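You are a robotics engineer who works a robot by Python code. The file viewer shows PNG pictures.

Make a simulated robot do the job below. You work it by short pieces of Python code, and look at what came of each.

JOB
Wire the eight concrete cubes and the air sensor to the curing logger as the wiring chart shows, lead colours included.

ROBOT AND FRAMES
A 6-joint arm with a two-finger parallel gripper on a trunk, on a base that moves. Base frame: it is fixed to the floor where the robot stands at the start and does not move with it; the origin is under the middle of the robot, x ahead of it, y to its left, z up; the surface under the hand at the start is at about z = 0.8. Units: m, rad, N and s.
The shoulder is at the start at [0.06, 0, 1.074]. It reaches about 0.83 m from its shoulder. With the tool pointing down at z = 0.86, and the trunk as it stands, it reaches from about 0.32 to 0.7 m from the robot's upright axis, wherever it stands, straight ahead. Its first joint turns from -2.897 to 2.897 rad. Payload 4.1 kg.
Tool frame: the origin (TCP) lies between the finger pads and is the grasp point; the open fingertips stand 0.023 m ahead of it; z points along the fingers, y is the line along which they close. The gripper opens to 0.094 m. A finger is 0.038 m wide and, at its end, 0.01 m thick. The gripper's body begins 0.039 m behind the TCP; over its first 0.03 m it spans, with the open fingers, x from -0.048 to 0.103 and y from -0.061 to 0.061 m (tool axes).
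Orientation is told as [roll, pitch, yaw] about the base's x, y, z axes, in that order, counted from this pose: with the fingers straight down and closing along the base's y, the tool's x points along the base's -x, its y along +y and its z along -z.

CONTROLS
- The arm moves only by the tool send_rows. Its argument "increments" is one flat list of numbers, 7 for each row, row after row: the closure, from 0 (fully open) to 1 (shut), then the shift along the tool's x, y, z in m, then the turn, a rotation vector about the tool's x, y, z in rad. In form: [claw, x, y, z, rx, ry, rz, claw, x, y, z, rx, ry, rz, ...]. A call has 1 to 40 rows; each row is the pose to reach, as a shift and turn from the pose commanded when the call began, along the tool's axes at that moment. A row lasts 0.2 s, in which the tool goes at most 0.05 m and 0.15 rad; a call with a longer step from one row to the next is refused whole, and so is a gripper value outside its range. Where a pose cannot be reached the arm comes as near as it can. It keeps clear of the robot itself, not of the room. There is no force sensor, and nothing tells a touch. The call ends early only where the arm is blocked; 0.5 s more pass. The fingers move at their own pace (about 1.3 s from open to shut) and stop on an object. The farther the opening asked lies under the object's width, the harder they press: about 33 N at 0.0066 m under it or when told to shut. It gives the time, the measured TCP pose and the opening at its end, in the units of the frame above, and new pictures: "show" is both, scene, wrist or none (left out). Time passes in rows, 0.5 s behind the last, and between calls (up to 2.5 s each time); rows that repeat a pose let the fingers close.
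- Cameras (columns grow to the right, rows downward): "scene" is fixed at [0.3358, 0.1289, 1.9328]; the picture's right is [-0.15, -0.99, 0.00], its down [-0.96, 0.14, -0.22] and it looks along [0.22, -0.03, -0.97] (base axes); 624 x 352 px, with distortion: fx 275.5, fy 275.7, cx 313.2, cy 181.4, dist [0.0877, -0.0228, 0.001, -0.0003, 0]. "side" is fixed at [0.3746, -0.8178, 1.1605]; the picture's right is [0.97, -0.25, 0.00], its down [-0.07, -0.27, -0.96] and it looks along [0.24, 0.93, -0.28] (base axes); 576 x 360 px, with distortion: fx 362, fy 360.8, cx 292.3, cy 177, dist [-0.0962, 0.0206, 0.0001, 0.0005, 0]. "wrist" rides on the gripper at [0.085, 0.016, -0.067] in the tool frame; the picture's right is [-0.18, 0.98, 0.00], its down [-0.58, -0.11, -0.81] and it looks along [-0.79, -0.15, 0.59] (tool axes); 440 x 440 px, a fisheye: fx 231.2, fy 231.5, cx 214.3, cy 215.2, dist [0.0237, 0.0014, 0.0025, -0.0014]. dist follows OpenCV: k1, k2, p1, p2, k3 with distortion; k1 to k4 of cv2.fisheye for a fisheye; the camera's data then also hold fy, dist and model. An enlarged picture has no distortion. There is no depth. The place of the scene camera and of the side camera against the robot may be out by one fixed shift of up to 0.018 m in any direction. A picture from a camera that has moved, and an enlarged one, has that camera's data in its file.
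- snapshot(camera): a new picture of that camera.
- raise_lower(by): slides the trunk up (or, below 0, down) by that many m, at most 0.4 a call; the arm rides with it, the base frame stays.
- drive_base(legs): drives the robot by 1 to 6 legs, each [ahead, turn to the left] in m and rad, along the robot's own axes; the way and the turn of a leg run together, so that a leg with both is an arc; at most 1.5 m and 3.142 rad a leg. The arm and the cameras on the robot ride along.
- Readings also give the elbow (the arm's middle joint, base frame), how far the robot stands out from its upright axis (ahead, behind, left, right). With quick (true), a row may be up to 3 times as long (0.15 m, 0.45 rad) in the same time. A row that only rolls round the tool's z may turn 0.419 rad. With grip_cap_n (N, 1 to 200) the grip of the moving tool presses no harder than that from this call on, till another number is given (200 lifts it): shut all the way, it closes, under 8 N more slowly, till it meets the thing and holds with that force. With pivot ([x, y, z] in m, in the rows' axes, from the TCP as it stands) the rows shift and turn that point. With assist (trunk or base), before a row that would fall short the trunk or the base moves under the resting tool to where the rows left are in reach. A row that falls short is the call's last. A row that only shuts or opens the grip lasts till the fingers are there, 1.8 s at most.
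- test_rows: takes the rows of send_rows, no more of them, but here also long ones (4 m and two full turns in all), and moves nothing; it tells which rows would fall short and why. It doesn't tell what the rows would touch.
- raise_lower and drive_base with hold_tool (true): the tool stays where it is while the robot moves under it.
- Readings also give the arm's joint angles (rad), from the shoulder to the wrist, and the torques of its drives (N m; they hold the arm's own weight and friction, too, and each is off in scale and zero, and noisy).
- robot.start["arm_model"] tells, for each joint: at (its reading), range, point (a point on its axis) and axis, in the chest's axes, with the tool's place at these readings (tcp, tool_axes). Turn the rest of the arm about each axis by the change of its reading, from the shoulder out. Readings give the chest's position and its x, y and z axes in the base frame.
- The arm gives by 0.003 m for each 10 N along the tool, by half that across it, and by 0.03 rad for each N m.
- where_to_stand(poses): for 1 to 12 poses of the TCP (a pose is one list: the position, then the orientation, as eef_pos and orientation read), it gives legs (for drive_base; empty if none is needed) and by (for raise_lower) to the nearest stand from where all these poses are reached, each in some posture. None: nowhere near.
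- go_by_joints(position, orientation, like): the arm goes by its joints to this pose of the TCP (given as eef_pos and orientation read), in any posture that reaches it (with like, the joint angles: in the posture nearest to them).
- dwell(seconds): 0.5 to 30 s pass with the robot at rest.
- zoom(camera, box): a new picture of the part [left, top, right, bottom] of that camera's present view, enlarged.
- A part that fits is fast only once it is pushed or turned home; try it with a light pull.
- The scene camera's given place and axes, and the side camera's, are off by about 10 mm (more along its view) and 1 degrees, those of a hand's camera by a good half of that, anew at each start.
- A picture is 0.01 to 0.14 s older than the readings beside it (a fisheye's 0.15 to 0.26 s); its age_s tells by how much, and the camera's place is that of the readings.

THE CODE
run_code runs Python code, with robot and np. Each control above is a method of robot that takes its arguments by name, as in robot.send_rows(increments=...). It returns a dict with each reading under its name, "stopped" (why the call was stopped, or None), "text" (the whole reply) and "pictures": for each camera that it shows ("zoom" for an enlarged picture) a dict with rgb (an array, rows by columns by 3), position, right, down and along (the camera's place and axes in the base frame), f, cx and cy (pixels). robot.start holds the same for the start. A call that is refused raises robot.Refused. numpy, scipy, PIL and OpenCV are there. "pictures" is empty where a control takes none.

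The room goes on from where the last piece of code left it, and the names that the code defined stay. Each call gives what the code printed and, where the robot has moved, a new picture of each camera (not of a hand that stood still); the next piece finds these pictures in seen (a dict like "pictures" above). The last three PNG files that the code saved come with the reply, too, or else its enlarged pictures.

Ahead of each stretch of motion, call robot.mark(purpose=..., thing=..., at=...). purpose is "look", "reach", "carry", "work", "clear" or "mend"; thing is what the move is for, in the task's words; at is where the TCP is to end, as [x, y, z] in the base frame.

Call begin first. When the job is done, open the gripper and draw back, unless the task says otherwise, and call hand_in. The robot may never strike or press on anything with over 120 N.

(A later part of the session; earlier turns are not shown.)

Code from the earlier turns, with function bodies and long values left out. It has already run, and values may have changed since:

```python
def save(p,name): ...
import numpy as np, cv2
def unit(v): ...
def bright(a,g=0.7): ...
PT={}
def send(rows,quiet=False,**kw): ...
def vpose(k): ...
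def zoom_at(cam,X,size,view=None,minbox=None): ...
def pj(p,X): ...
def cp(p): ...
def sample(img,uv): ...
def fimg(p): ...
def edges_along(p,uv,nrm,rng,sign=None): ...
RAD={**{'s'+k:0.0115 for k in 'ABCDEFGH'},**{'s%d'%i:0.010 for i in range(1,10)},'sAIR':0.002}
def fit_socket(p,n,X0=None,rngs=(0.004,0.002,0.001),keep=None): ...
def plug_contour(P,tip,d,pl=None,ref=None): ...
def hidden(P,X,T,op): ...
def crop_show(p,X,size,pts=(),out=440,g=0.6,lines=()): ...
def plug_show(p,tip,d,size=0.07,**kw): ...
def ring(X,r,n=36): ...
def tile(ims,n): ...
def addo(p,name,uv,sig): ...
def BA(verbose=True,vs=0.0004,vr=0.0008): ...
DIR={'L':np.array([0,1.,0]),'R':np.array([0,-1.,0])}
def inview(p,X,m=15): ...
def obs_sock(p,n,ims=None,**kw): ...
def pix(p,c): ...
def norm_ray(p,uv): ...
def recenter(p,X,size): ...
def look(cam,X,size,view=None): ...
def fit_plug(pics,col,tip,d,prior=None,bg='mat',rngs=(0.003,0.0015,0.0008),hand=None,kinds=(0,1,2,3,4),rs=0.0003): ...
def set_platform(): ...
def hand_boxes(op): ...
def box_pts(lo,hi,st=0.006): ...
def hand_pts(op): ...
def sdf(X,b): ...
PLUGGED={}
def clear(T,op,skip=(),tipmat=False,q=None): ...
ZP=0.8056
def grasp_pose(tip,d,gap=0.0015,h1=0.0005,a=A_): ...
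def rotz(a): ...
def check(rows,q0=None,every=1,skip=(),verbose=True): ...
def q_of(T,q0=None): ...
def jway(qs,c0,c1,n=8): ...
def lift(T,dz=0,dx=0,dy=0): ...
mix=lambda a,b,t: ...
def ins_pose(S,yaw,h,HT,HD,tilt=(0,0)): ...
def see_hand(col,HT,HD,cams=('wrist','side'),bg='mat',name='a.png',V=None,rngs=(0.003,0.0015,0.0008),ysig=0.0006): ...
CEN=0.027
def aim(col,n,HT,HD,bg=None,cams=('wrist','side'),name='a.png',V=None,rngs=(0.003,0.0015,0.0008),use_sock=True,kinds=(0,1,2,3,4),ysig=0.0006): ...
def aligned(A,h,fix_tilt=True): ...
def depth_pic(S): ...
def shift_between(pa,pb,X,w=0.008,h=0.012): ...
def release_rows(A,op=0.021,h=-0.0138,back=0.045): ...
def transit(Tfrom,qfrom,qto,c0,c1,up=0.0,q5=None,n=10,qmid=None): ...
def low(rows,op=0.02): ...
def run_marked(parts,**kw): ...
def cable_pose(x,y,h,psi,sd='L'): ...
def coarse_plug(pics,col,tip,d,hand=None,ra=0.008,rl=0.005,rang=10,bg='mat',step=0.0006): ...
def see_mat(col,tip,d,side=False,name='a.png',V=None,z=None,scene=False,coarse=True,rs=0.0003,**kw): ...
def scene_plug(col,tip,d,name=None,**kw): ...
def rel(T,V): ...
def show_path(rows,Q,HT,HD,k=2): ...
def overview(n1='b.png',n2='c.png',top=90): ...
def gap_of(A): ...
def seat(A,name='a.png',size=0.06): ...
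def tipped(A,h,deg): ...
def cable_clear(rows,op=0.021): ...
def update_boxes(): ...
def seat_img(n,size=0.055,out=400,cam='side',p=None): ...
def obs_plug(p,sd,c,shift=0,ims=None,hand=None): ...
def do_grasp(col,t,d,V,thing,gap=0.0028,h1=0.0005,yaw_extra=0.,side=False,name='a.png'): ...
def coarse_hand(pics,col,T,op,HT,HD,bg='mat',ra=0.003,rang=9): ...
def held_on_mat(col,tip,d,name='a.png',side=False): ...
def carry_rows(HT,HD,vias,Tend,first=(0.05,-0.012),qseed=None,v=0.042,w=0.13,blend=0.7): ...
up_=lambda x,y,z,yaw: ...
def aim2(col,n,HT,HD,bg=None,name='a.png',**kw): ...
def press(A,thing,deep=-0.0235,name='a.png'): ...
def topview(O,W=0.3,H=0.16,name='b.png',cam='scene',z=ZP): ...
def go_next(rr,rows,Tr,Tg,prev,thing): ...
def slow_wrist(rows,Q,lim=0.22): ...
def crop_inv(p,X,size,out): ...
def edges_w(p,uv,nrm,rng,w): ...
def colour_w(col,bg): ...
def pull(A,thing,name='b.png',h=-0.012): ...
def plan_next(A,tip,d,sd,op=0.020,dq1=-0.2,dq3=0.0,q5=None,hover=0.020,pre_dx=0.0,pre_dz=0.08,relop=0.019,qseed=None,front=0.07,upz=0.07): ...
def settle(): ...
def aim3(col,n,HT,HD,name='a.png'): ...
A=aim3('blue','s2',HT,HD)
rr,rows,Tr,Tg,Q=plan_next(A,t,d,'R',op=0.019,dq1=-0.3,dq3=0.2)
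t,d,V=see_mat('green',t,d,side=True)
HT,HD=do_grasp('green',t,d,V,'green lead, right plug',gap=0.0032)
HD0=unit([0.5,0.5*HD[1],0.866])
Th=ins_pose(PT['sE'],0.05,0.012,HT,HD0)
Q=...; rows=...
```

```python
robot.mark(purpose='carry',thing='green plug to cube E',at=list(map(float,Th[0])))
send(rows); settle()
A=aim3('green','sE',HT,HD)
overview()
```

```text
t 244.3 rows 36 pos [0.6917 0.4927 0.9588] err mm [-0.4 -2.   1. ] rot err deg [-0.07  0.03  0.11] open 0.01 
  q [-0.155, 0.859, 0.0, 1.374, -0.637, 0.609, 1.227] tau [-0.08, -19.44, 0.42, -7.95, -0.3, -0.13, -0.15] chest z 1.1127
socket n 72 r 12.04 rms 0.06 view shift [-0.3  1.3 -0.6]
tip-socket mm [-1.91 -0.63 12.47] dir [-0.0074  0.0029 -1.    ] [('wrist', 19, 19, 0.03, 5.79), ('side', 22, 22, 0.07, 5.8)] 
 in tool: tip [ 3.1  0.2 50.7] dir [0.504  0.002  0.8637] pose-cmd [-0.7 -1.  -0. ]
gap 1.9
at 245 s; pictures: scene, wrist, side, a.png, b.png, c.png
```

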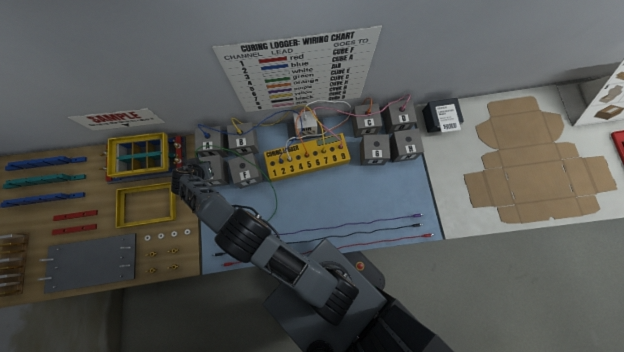

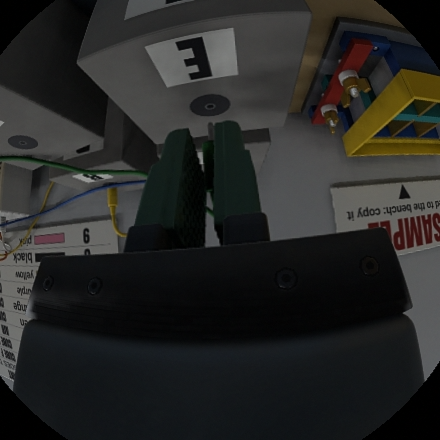

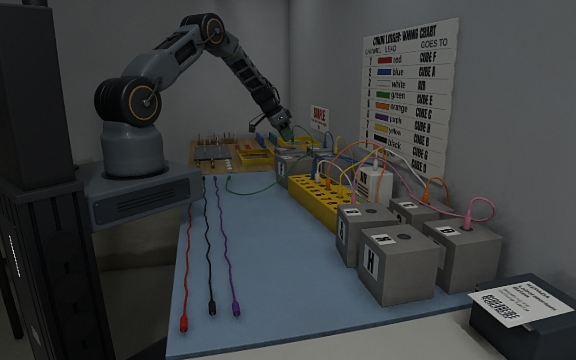

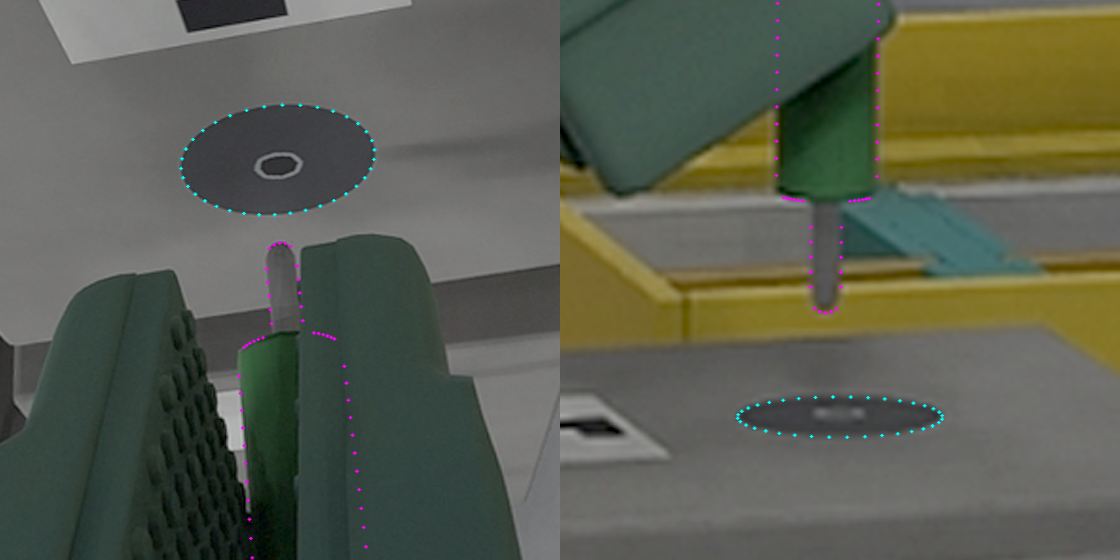

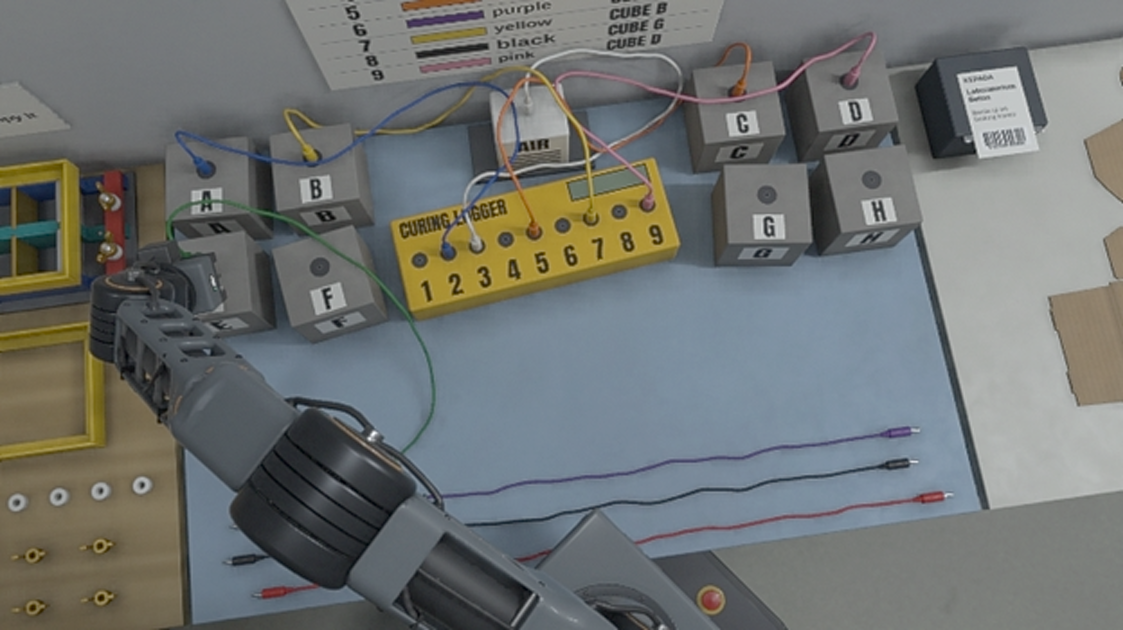

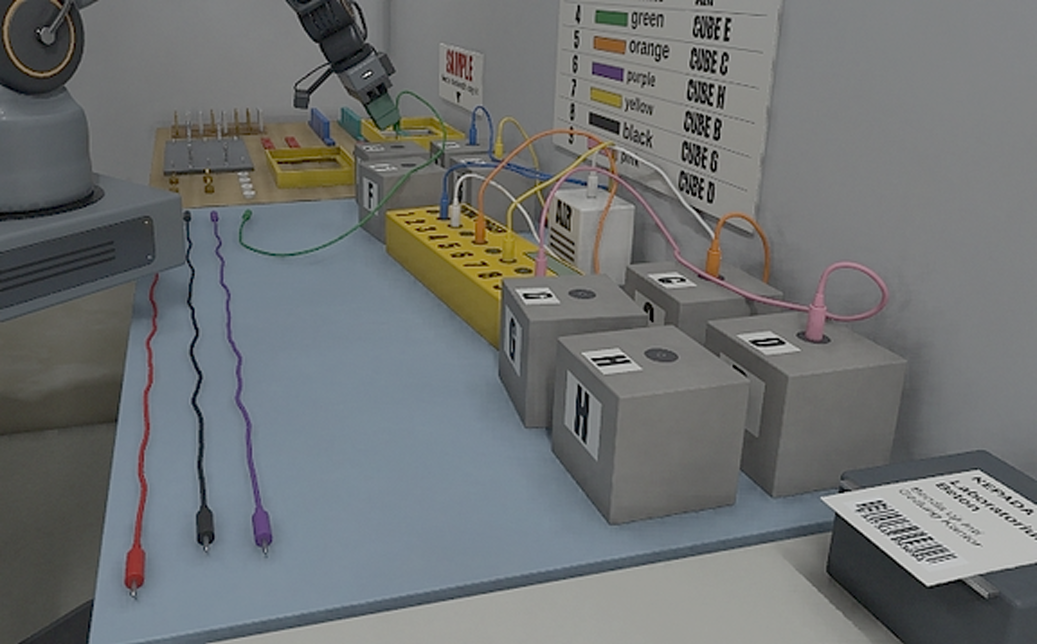

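```python
if press(A,'green plug in cube E',deep=-0.023):
    pull(A,'green plug in cube E'); print(shift_between(A['pa'],A['pc'],PT[A['n']]+[0,0,0.001]))
```

```text
t 246.3 rows 6 pos [0.6934 0.4942 0.9412] err mm [-0.3 -1.3  3. ] rot err deg [-0.16 -0.36  0.11] open 0.01 
  q [-0.159, 0.899, 0.0, 1.365, -0.689, 0.586, 1.281] tau [-2.07, -17.13, 0.3, -6.87, 0.03, -0.56, -0.1] chest z 1.113
lag at entry 3.0
t 247.5 rows 5 pos [0.6921 0.4943 0.9311] err mm [-1.6 -1.2  8.9] rot err deg [-0.13 -0.88 -0.12] open 0.01 
  q [-0.161, 0.92, 0.0, 1.363, -0.726, 0.571, 1.325] tau [-0.86, -10.36, 0.4, -2.36, 0.61, -0.61, -0.12] chest z 1.1132
tip by hand pose, rel socket [  0.6  -1.1 -13.6]
t 248.4 rows 4 pos [0.6926 0.494  0.9315] err mm [-1.1 -1.5 -1.7] rot err deg [-0.08 -0.01  0.11] open 0.0102 
  q [-0.157, 0.913, 0.0, 1.363, -0.695, 0.574, 1.288] tau [0.24, -21.85, 0.34, -8.46, -0.4, -0.14, -0.1] chest z 1.1137
tip by hand pose, rel socket [  0.2  -0.9 -13.8]
rose in pull 0.4
(array([0.29, 0.  ]), 0.99)
at 248 s; pictures: scene, wrist, side, a.png, b.png
```

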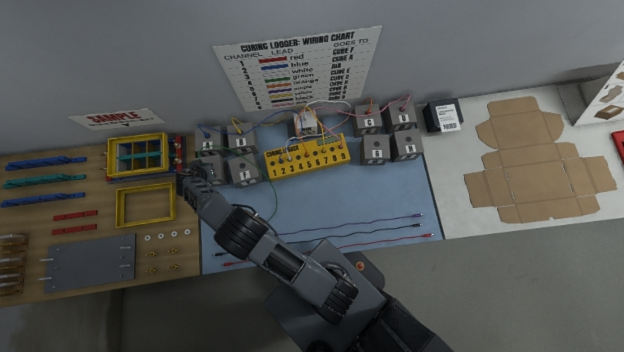

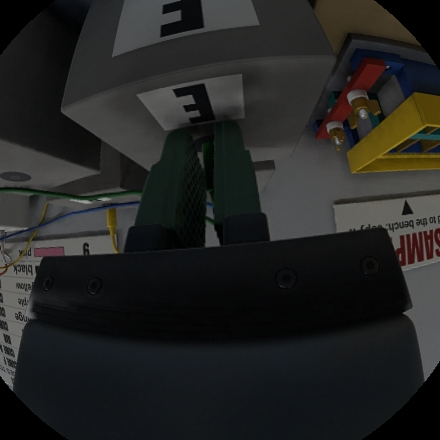

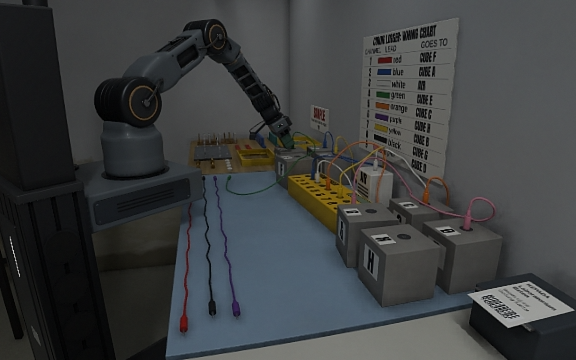

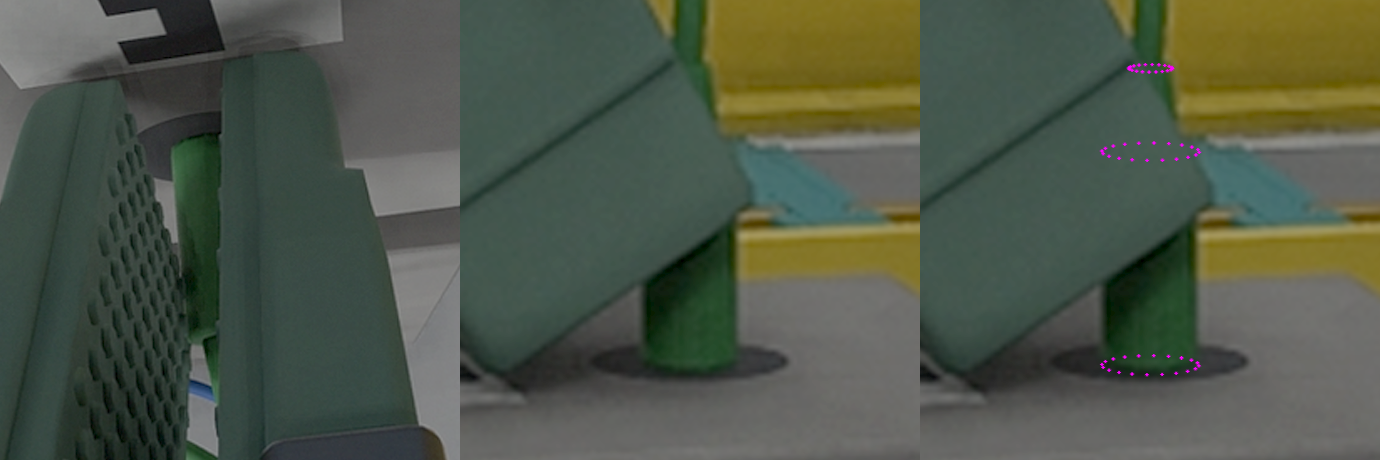

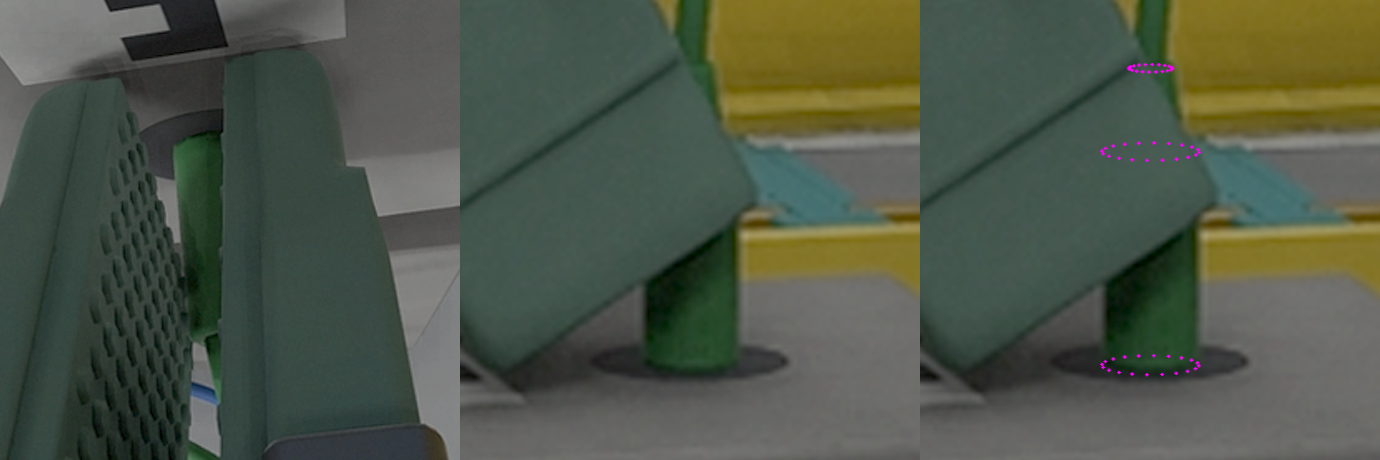

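```python
PLUGGED['sE']='green'
c0=PT['pLgreen']; print(c0)
ps=look('side',c0+[0.015,0,0],0.07); pc=look('scene',c0+[0.015,0,0],0.12)
tg=c0+CEN*DIR['L']+[0.02,0,0]; dg=rotz(-0.25)@DIR['L']
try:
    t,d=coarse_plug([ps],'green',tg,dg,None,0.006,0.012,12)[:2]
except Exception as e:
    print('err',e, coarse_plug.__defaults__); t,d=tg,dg
print(t,d)
save(np.hstack([crop_show(ps,c0+[0.015,0,0],0.06,[(plug_contour(cp(ps)[0],t,d)[0],(255,0,255))],out=600),crop_show(pc,c0+[0.015,0,0],0.12,[],out=600)]),'a.png')
```

```text
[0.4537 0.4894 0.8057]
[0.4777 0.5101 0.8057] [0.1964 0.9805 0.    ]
at 248 s; pictures: a.png
```

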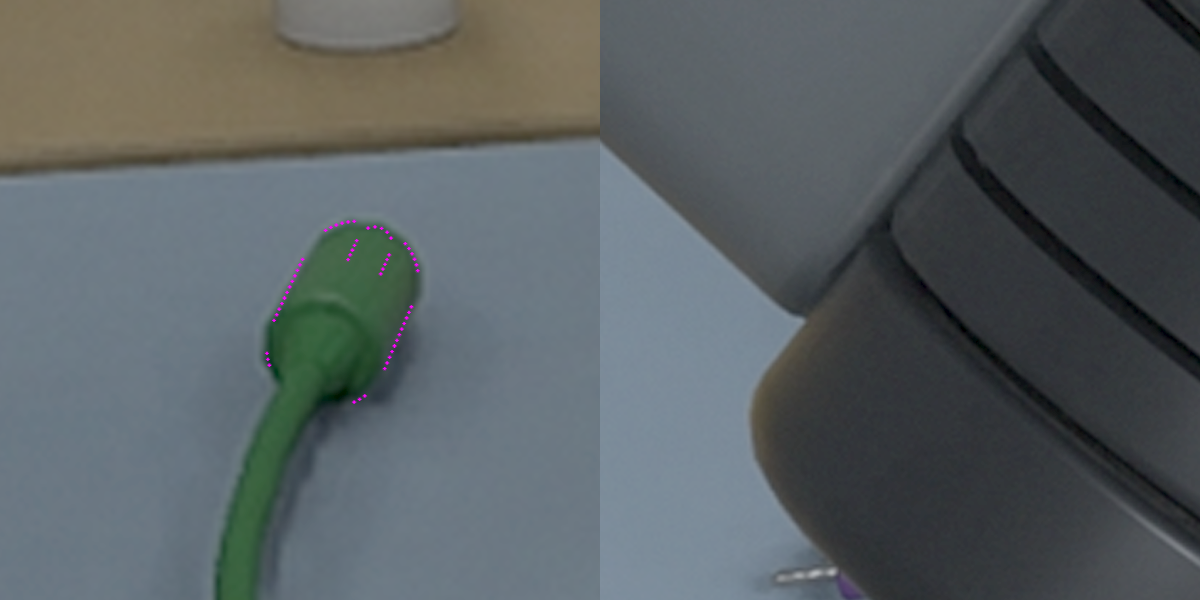

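```python
d=unit([0.215,0.977,0]); t=np.array([0.4779,0.5105,ZP])
rr,rows,Tr,Tg,Q=plan_next(A,t,d,'L',op=0.019,dq1=-0.15,front=0.06,upz=0.05)
print(len(rr),len(rows),np.abs(np.diff(Q,axis=0)).max(0).round(2))
```

```text
rows 25 step 0.031 0.135 max dq [0.03 0.09 0.09 0.18 0.04 0.07] limit margin [2.63 1.14 0.27 0.27 0.96 1.66] min|q5| 0.57 clear (30.4, 'mat', 'sidebox', 24) q end [-0.16  0.92  0.    2.22  2.59  1.05 -0.  ]
low over back [0.904 0.914 0.939   nan   nan   nan   nan   nan   nan   nan   nan   nan   nan   nan   nan   nan   nan   nan   nan   nan   nan   nan   nan   nan   nan   nan
   nan]
final clear [(10.4, 'mat', 'sidebox'), (55.0, 'mat', 'wrist'), (118.9, 'platform', 'wrist')]
[0.6734 0.4944 0.9604] [ 0.5   0.02 -0.86] [-0.18  0.82  0.    1.44 -0.68  0.6   1.3 ]
[0.594  0.477  0.9608] [ 0.32  0.01 -0.95] [-0.23  0.68  0.    1.65 -0.41  0.64  1.26]
[0.5233 0.4649 0.9371] [-0.02  0.07 -1.  ] [-0.22  0.65  0.    1.76  0.1   0.69  1.06]
[0.4611 0.4705 0.9299] [-0.3   0.24 -0.92] [-0.21  0.64  0.    1.87  0.6   0.74  0.86]
[0.4221 0.4867 0.9338] [-0.43  0.49 -0.76] [-0.19  0.63  0.    1.99  1.12  0.79  0.65]
[0.4169 0.4996 0.9368] [-0.34  0.73 -0.59] [-0.18  0.65  0.    2.11  1.65  0.85  0.43]
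[0.4414 0.4912 0.9264] [-0.07  0.86 -0.5 ] [-0.17  0.68  0.    2.23  2.18  0.9   0.22]
[0.4673 0.4658 0.8867] [ 0.18  0.85 -0.5 ] [-0.16  0.79  0.    2.28  2.56  0.99  0.05]
[0.4679 0.4652 0.8485] [ 0.19  0.85 -0.5 ] [-0.16  0.92  0.    2.22  2.59  1.05 -0.  ]
3 27 [0.03 0.09 0.   0.09 0.18 0.04 0.07]
at 248 s; pictures: none, as the robot has not moved
```

```python
go_next(rr,rows,Tr,Tg,'green plug in cube E','green lead, free plug')
settle()
t,d,V=see_mat('green',t,d)
save(seat_img('sE'),'b.png')
```

```text
t 249.5 rows 3 pos [0.6926 0.495  0.9319] err mm [-1.1 -0.5  0.5] rot err deg [-0.14  0.27  0.03] open 0.0189 
  q [-0.157, 0.918, 0.0, 1.354, -0.684, 0.581, 1.279] tau [0.15, -19.68, 0.18, -7.04, -0.43, -0.24, -0.05] chest z 1.114
t 255.2 rows 27 pos [0.4672 0.4648 0.8488] err mm [-0.7 -0.4  0.3] rot err deg [ 0.09 -0.08  0.04] open 0.0189 
  q [-0.157, 0.92, 0.0, 2.225, 2.594, 1.054, -0.003] tau [-0.3, -14.14, 0.47, -2.11, 0.04, 1.01, -0.11] chest z 1.114
tip [0.4792 0.5102 0.8056] dir [0.2388 0.9711 0.0006] [('wrist', 32, 25, 0.05, 5.8)] 
 in tool: tip [-13.6   2.1  63. ] dir [0.4972 0.0235 0.8673] pose-cmd [-1.1 -1.3  0.2]
at 256 s; pictures: scene, wrist, side, a.png, b.png
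```

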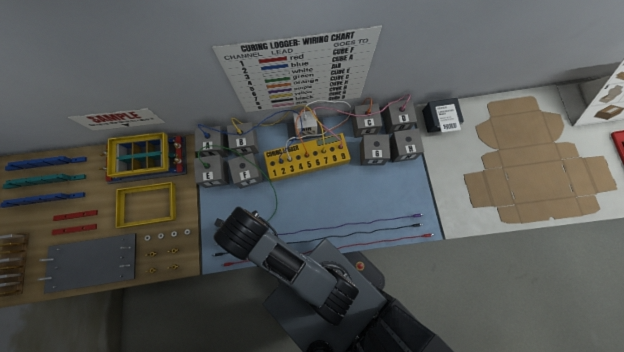

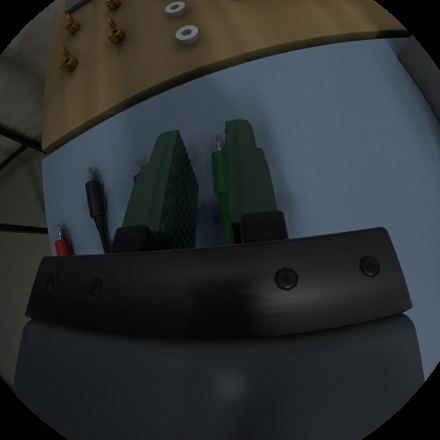

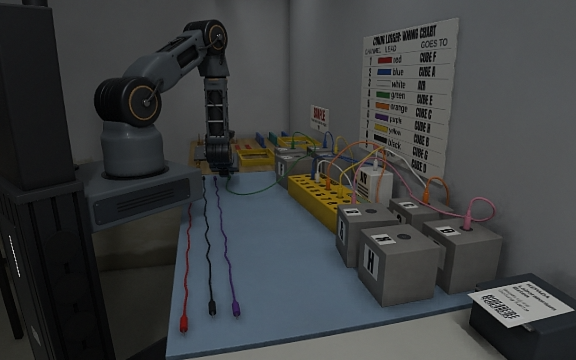

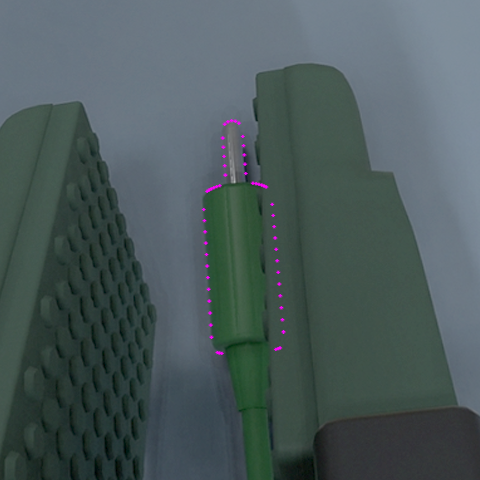

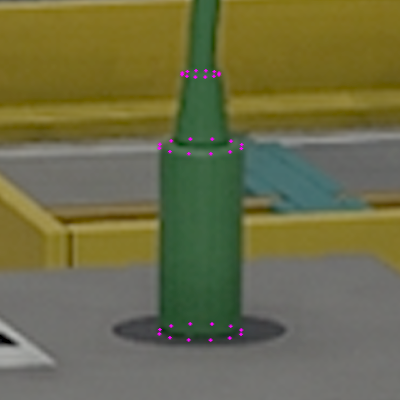

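```python
HT,HD=do_grasp('green',t,d,V,'green lead, free plug')
HD0=unit([0.5,0.5*HD[1],0.866])
C0=np.array([0.77,0.12,0.92])
pc=look('scene',C0,0.26); ps=look('side',C0+[0,0,0.02],0.2)
save(cv2.resize(bright(pc['rgb'],0.7),None,fx=2.2,fy=2.2,interpolation=cv2.INTER_CUBIC),'b.png')
save(cv2.resize(bright(ps['rgb'],0.7),None,fx=2.2,fy=2.2,interpolation=cv2.INTER_CUBIC),'c.png'); print(pc['rgb'].shape,ps['rgb'].shape)
```

```text
clear [(10.4, 'mat', 'sidebox'), (55.0, 'mat', 'wrist'), (116.8, 'platform', 'wrist')]
t 257.5 rows 6 pos [0.4679 0.4644 0.8278] err mm [-1.  -1.8 -0.5] rot err deg [ 0.04 -0.01  0.17] open 0.0105 
  q [-0.168, 0.991, 0.0, 2.185, 2.632, 1.08, -0.021] tau [-0.03, -14.76, 0.35, -1.75, -0.05, 0.96, -0.09] chest z 1.1139
[('wrist', 21, 20, 0.05, 5.83)] in tool: tip [ 4.1  0.6 51.3] dir [0.4983 0.0167 0.8669] gap 2.9 pose-cmd [-0.7 -1.8 -0.7]
(350, 624, 3) (358, 576, 3)
at 258 s; pictures: scene, wrist, side, a.png, b.png, c.png
```

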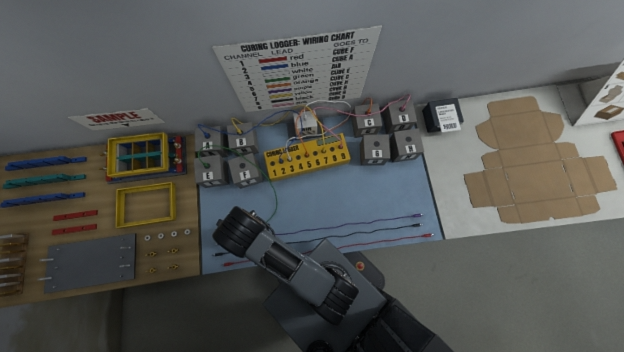

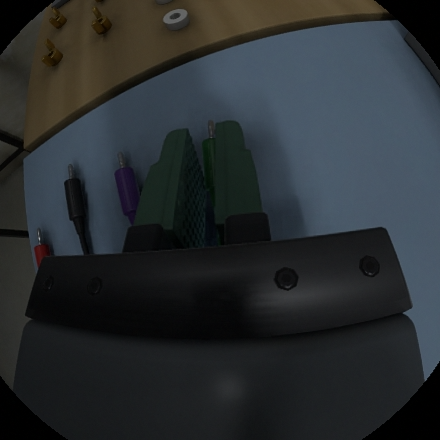

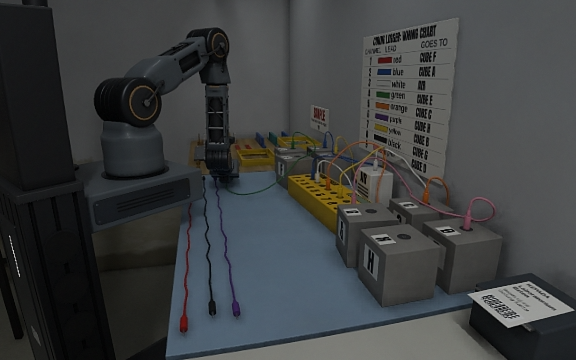

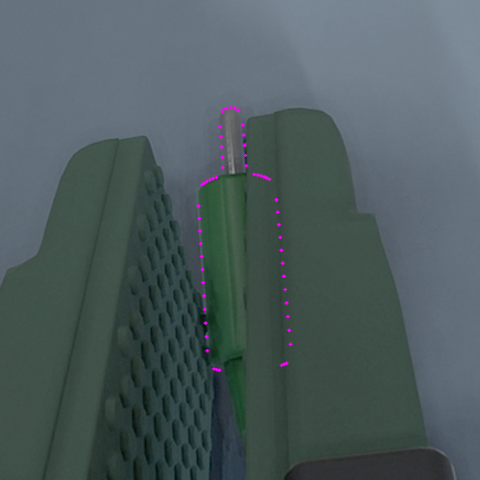

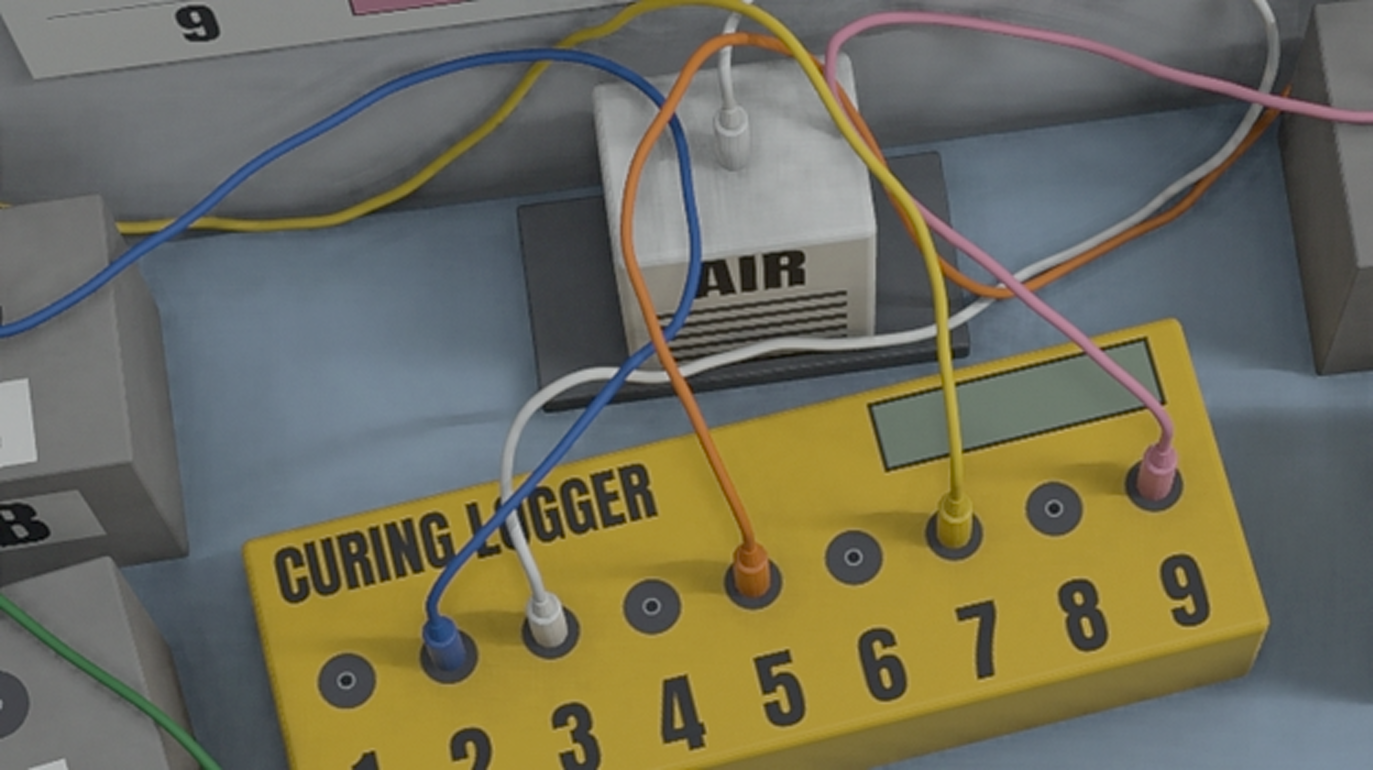

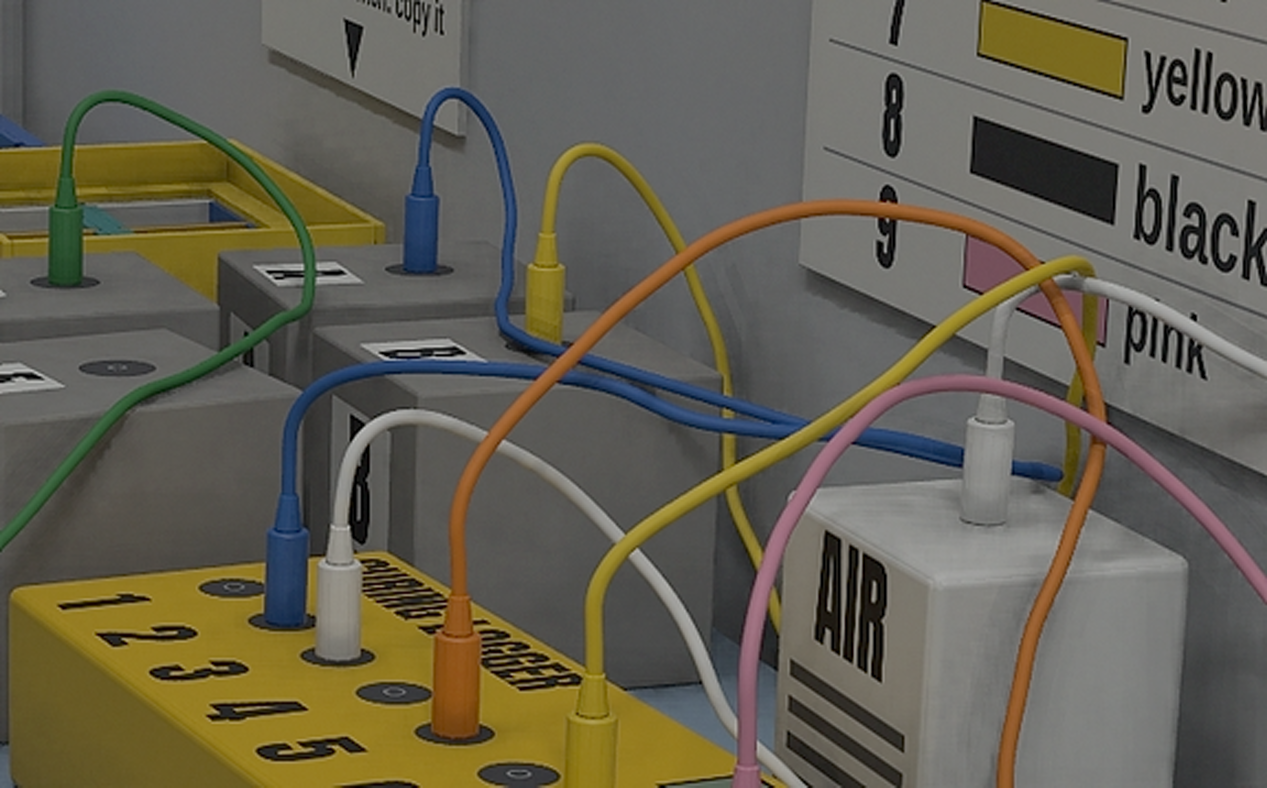

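```python
for yaw in (-0.28,0.42,0.48):
    T_=ins_pose(PT['s4'],yaw,-0.014,HT,HD0); print(yaw,clear(T_,0.018,skip=['s4']),q_of(T_,[0.5,0.6,0,2.0,-1.6*np.sign(yaw),-0.3,1.3*np.sign(yaw)]).round(2))
Th=ins_pose(PT['s4'],0.46,0.012,HT,HD0)
rows,Q=carry_rows(HT,HD0,[(0.2,0.03,-0.03),up_(0.61,0.35,1.15,0.45),up_(0.72,0.25,1.21,0.42),up_(0.765,0.18,1.17,0.46),up_(0.728,0.148,1.03,0.46),up_(0.717,0.142,0.95,0.46)],Th)
rows=slow_wrist(rows,Q,0.28); Q=check(rows,skip=['mat'])
show_path(rows,Q,HT,HD0,2); print(len(rows),np.abs(np.diff(Q,axis=0)).max(0).round(2))
```

```text
-0.28 [(3.0, 'logger', 'tip+'), (7.5, 's3', 'fin+'), (10.1, 's5', 'tip-')] [ 0.44  0.67  0.    2.04  1.41 -0.24 -0.99]
0.42 [(3.0, 'logger', 'tip+'), (8.3, 's5', 'fin-'), (10.4, 's3', 'tip+')] [ 0.64  0.66  0.    2.06 -1.24 -0.21  0.87]
0.48 [(3.0, 'logger', 'tip+'), (7.5, 's5', 'fin-'), (10.5, 's3', 'tip+')] [ 0.65  0.67  0.    2.05 -1.37 -0.23  0.94]
rows 40 step 0.043 0.133 max dq [0.09 0.12 0.11 0.29 0.11 0.3 ] limit margin [2.21 1.07 0.25 0.22 0.93 1.05] min|q5| 0.22 clear (20.0, 's5', 'tip-', 39) q end [ 0.65  0.59  0.    2.06  1.55  0.22 -1.96]
rows 42 step 0.043 0.133 max dq [0.09 0.12 0.11 0.2  0.11 0.2 ] limit margin [2.21 1.07 0.25 0.22 0.93 1.05] min|q5| 0.22 clear (20.0, 's5', 'tip-', 41) q end [ 0.65  0.59  0.    2.06  1.55  0.22 -1.96]
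[0.48  0.511 0.809] [0.25 0.97 0.  ] [-0.17  0.98  0.    2.19  2.64  1.07 -0.02]
[0.473 0.512 0.851] [0.24 0.97 0.  ] [-0.19  0.84  0.    2.28  2.63  1.02  0.02]
[0.473 0.519 0.926] [0.11 0.99 0.03] [-0.13  0.6   0.    2.31  2.37  0.9   0.15]
[0.466 0.519 0.977] [-0.1   0.99  0.01] [-0.09  0.45  0.    2.29  2.04  0.83  0.24]
[0.46  0.511 1.005] [-0.29  0.95 -0.07] [-0.06  0.35  0.    2.25  1.75  0.79  0.28]
[0.46  0.497 1.023] [-0.43  0.88 -0.19] [-0.04  0.27  0.    2.22  1.47  0.77  0.3 ]
[0.466 0.479 1.035] [-0.52  0.78 -0.35] [-0.03  0.21  0.    2.18  1.21  0.75  0.31]
[0.48  0.459 1.047] [-0.55  0.66 -0.51] [-0.02  0.15  0.    2.14  0.96  0.74  0.32]
[0.501 0.436 1.059] [-0.51  0.53 -0.68] [-0.01  0.1   0.    2.09  0.71  0.73  0.31]
[0.528 0.412 1.077] [-0.42  0.38 -0.82] [0.   0.06 0.   2.05 0.46 0.73 0.31]
[0.558 0.388 1.1  ] [-0.29  0.23 -0.93] [0.01 0.02 0.   2.01 0.23 0.73 0.3 ]
[0.591 0.364 1.131] [-0.11  0.08 -0.99] [ 0.01 -0.02  0.    1.96 -0.01  0.73  0.28]
[0.635 0.327 1.163] [-0.  0. -1.] [ 0.11 -0.02  0.    1.88 -0.08  0.76  0.14]
[0.692 0.275 1.194] [ 0.  0. -1.] [ 0.29  0.06  0.    1.7   0.04  0.85 -0.09]
[0.741 0.216 1.19 ] [-0. -0. -1.] [ 0.47  0.16  0.    1.59  0.16  0.88 -0.33]
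[0.755 0.173 1.135] [ 0. -0. -1.] [ 0.58  0.22  0.    1.69  0.27  0.76 -0.54]
[0.735 0.154 1.055] [ 0. -0. -1.] [ 0.62  0.24  0.    1.9   0.4   0.54 -0.73]
[0.721 0.144 0.973] [ 0. -0. -1.] [ 0.64  0.35  0.    2.04  0.68  0.34 -1.06]
[0.717 0.142 0.932] [ 0. -0. -1.] [ 0.65  0.44  0.    2.07  0.95  0.27 -1.34]
[0.716 0.142 0.901] [ 0. -0. -1.] [ 0.65  0.52  0.    2.07  1.25  0.23 -1.65]
[0.716 0.142 0.873] [ 0. -0. -1.] [ 0.65  0.59  0.    2.06  1.53  0.22 -1.94]
42 [0.09 0.12 0.   0.11 0.2  0.11 0.2 ]
at 258 s; pictures: none, as the robot has not moved
```

```python
rows,Q=carry_rows(HT,HD0,[(0.2,0.03,-0.03),up_(0.61,0.35,1.15,0.45),up_(0.72,0.25,1.21,0.42),up_(0.765,0.18,1.17,0.46),up_(0.728,0.148,1.03,0.46),up_(0.717,0.142,0.95,0.46)],Th)
robot.mark(purpose='carry',thing='green plug to logger channel 4',at=list(map(float,Th[0])))
send(rows); settle()
A=aim3('green','s4',HT,HD)
overview()
```

```text
rows 40 step 0.043 0.133 max dq [0.09 0.12 0.11 0.29 0.11 0.3 ] limit margin [2.21 1.07 0.25 0.22 0.93 1.05] min|q5| 0.22 clear (20.0, 's5', 'tip-', 39) q end [ 0.65  0.59  0.    2.06  1.55  0.22 -1.96]
t 266.0 rows 40 pos [0.6962 0.1304 0.9187] err mm [-0.1 -1.3  0.5] rot err deg [-0.04  0.15  0.09] open 0.0105 
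  q [0.653, 0.59, 0.0, 2.061, 1.517, 0.22, -1.929] tau [0.44, -14.33, 0.26, -5.79, 0.14, 0.28, -0.13] chest z 1.1139
socket n 72 r 10.1 rms 0.11 view shift [-0.3  0.4 -0.2]
tip-socket mm [ 0.69 -1.18 11.81] dir [ 0.02    0.0128 -0.9997] [('wrist', 22, 19, 0.21, 5.8), ('side', 13, 9, 0.2, 5.78)] 
 in tool: tip [ 4.2  0.4 52.2] dir [0.4768 0.0087 0.8789] pose-cmd [ 0.4 -1.2  0.7]
gap 4.5
at 266 s; pictures: scene, wrist, side, a.png, b.png, c.png
```

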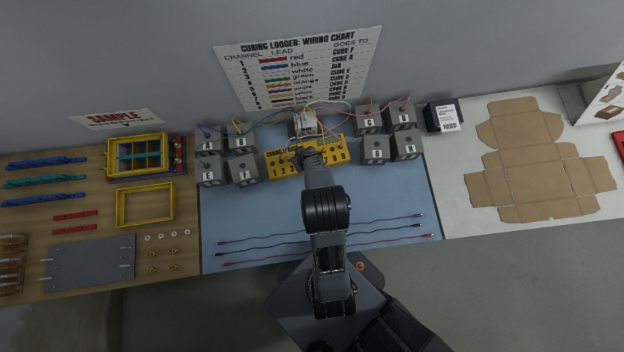

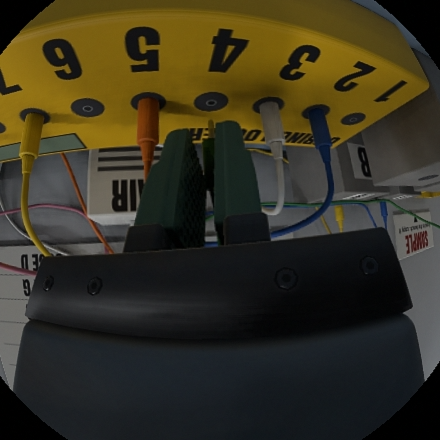

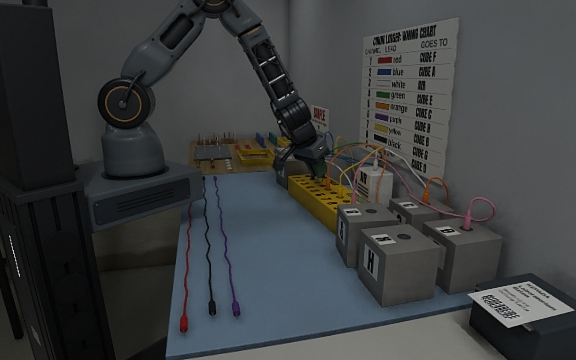

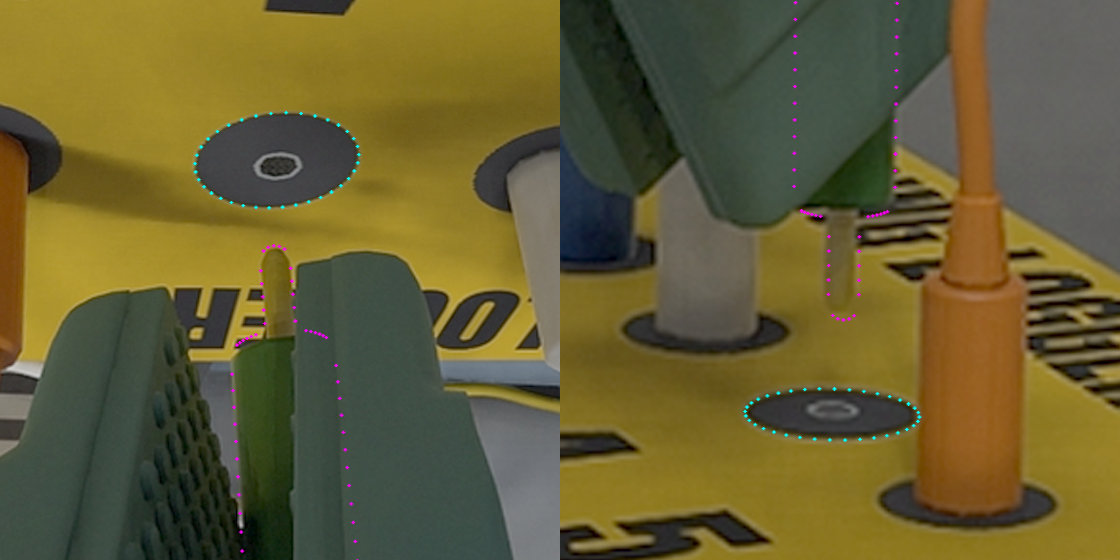

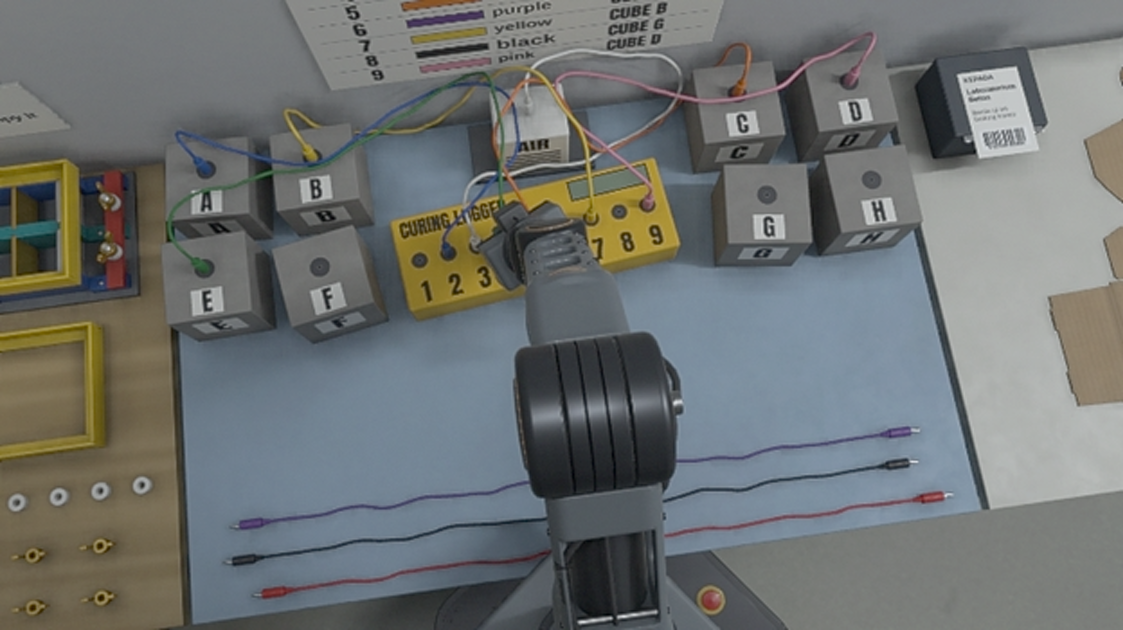

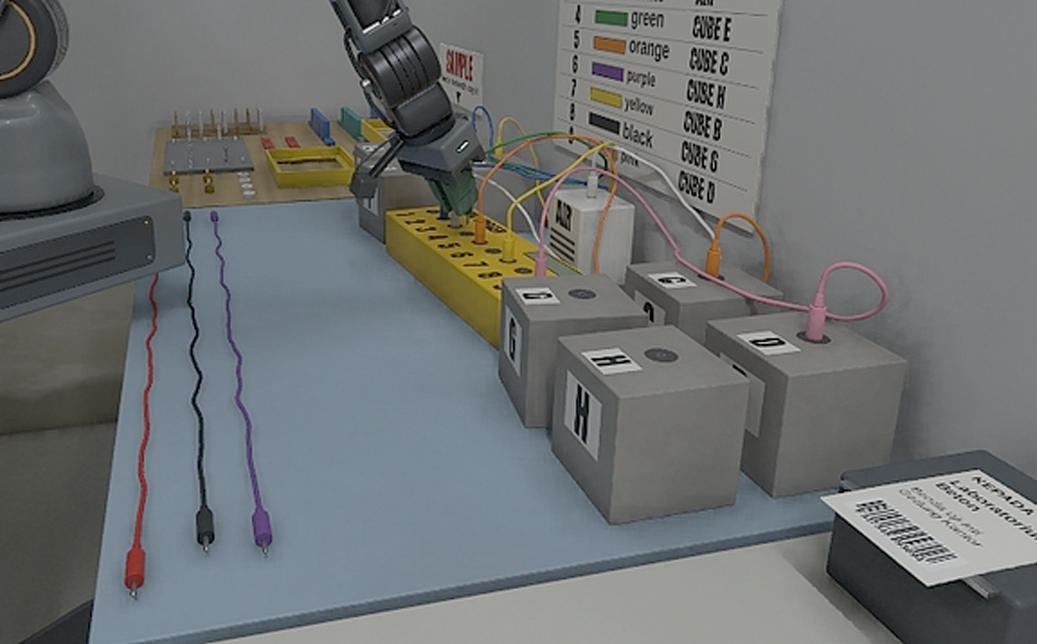

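```python
A=aim('green','s4',A['ht']-0.0007*A['hd']+[0.0002,0,0],unit([0.498,0.012,0.867]),V=A['V'],bg='any',rngs=(0.0007,0.0006,0.0005)); print(gap_of(A))
```

```text
socket n 72 r 10.1 rms 0.09 view shift [-0.3  0.4 -0.2]
tip-socket mm [ 0.76 -1.18 11.79] dir [ 0.0196  0.0111 -0.9997] [('wrist', 22, 20, 0.19, 5.81), ('side', 13, 10, 0.19, 5.76)] 
 in tool: tip [ 4.1  0.4 52.3] dir [0.4778 0.0073 0.8784] pose-cmd [ 0.4 -1.2  0.7]
0.0044968574688528575
at 266 s; pictures: a.png
```

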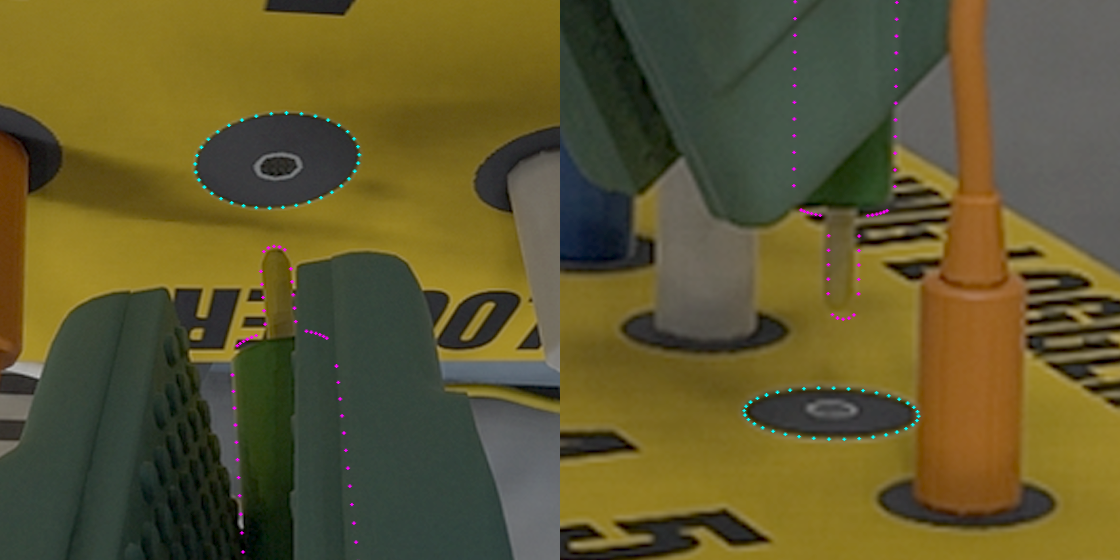

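```python
def set_aim(A,dt=(0,0,0),hd=None,name='a.png'):
    A=dict(A); T=vpose(A['V']); n=A['n']
    A['t']=A['t']+np.array(dt)/1000
    if hd is not None: A['d']=T[1]@unit(hd)
    A['ht'],A['hd']=(A['t']-T[0])@T[1],A['d']@T[1]
    mid=(A['t']-0.01*A['d']+PT[n])/2
    pics=[look(c,mid,0.07,A['V'] if c=='wrist' else None) for c in ('wrist','side')]
    save(np.hstack([crop_show(p,mid,0.045,[(plug_contour(cp(p)[0],A['t'],A['d'])[0],(255,0,255)),(ring(PT[n],RAD[n]),(0,255,255))],out=640) for p in pics]),name)
    print('tip-socket',((A['t']-PT[n])*1000).round(2),A['d'],(A['ht']*1000).round(1),A['hd'],'gap',round(gap_of(A)*1000,1)); return A
A1=set_aim(A,(-0.42,0.15,0.55),[0.495,0.012,0.869])
```

```text
tip-socket [ 0.34 -1.03 12.34] [-0.      0.0066 -1.    ] [ 4.1  0.7 51.6] [0.4949 0.012  0.8689] gap 3.3
at 266 s; pictures: a.png
```

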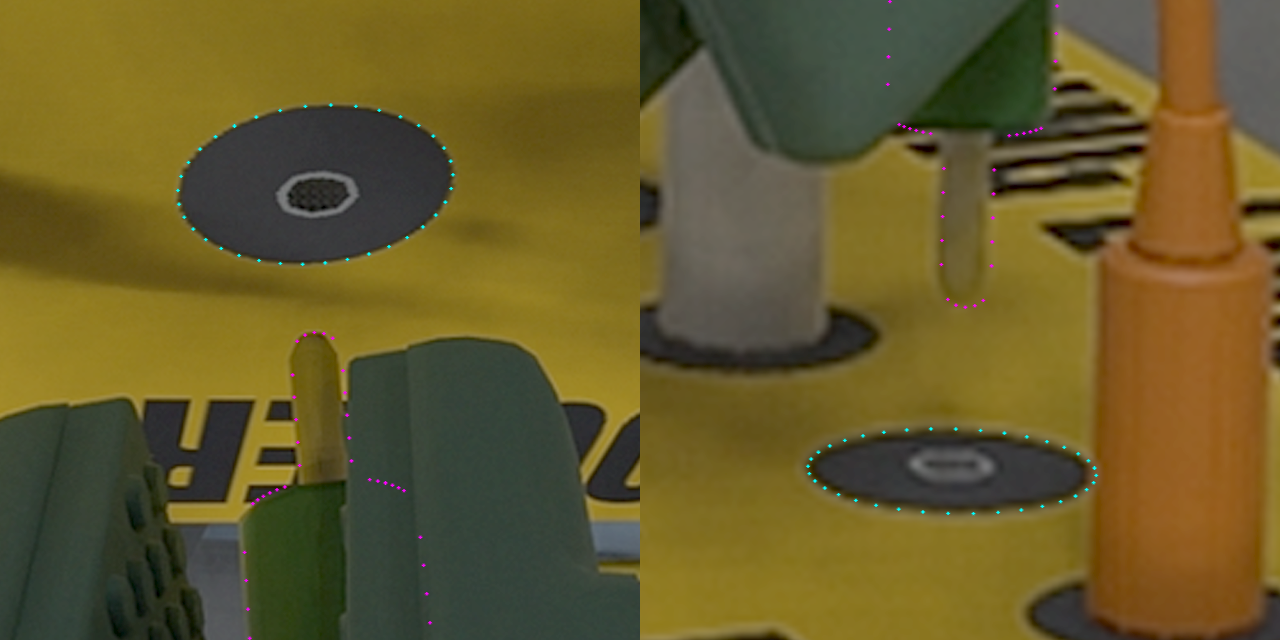

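```python
A=set_aim(A1,(-0.15,-0.03,0.12),name='c.png')
if press(A,'green plug in channel 4',deep=-0.0225):
    pull(A,'green plug in channel 4'); print(shift_between(A['pa'],A['pc'],PT[A['n']]+[0,0,0.001]))
```

```text
tip-socket [ 0.19 -1.06 12.46] [-0.      0.0066 -1.    ] [ 4.2  0.7 51.4] [0.4949 0.012  0.8689] gap 3.2
t 268.1 rows 6 pos [0.6961 0.1316 0.9009] err mm [-0.  -1.4  2.1] rot err deg [-0.08 -0.    0.  ] open 0.0105 
  q [0.646, 0.641, 0.0, 2.053, 1.71, 0.215, -2.124] tau [-0.15, -13.4, 0.24, -4.87, -0.04, -0.02, -0.06] chest z 1.1139
lag at entry 1.4
t 269.3 rows 5 pos [0.6971 0.1321 0.8914] err mm [ 1.  -0.9  8.1] rot err deg [ 0.46 -0.75  0.09] open 0.0105 
  q [0.648, 0.667, 0.0, 2.053, 1.878, 0.23, -2.295] tau [-0.01, -5.78, 0.32, -0.76, -0.24, -0.74, -0.18] chest z 1.1133
tip by hand pose, rel socket [  1.1  -0.4 -13.8]
t 270.4 rows 4 pos [0.6974 0.1324 0.8919] err mm [ 1.3 -0.6 -1.9] rot err deg [-0.06  0.27  0.14] open 0.0098 
  q [0.646, 0.661, 0.0, 2.049, 1.763, 0.216, -2.18] tau [1.42, -16.42, 0.39, -5.7, 0.29, 0.21, -0.21] chest z 1.1136
tip by hand pose, rel socket [ -0.1   0.2 -13.5]
rose in pull 0.5
(array([-0.68,  0.  ]), 0.99)
at 270 s; pictures: scene, wrist, side, c.png, a.png, b.png
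```

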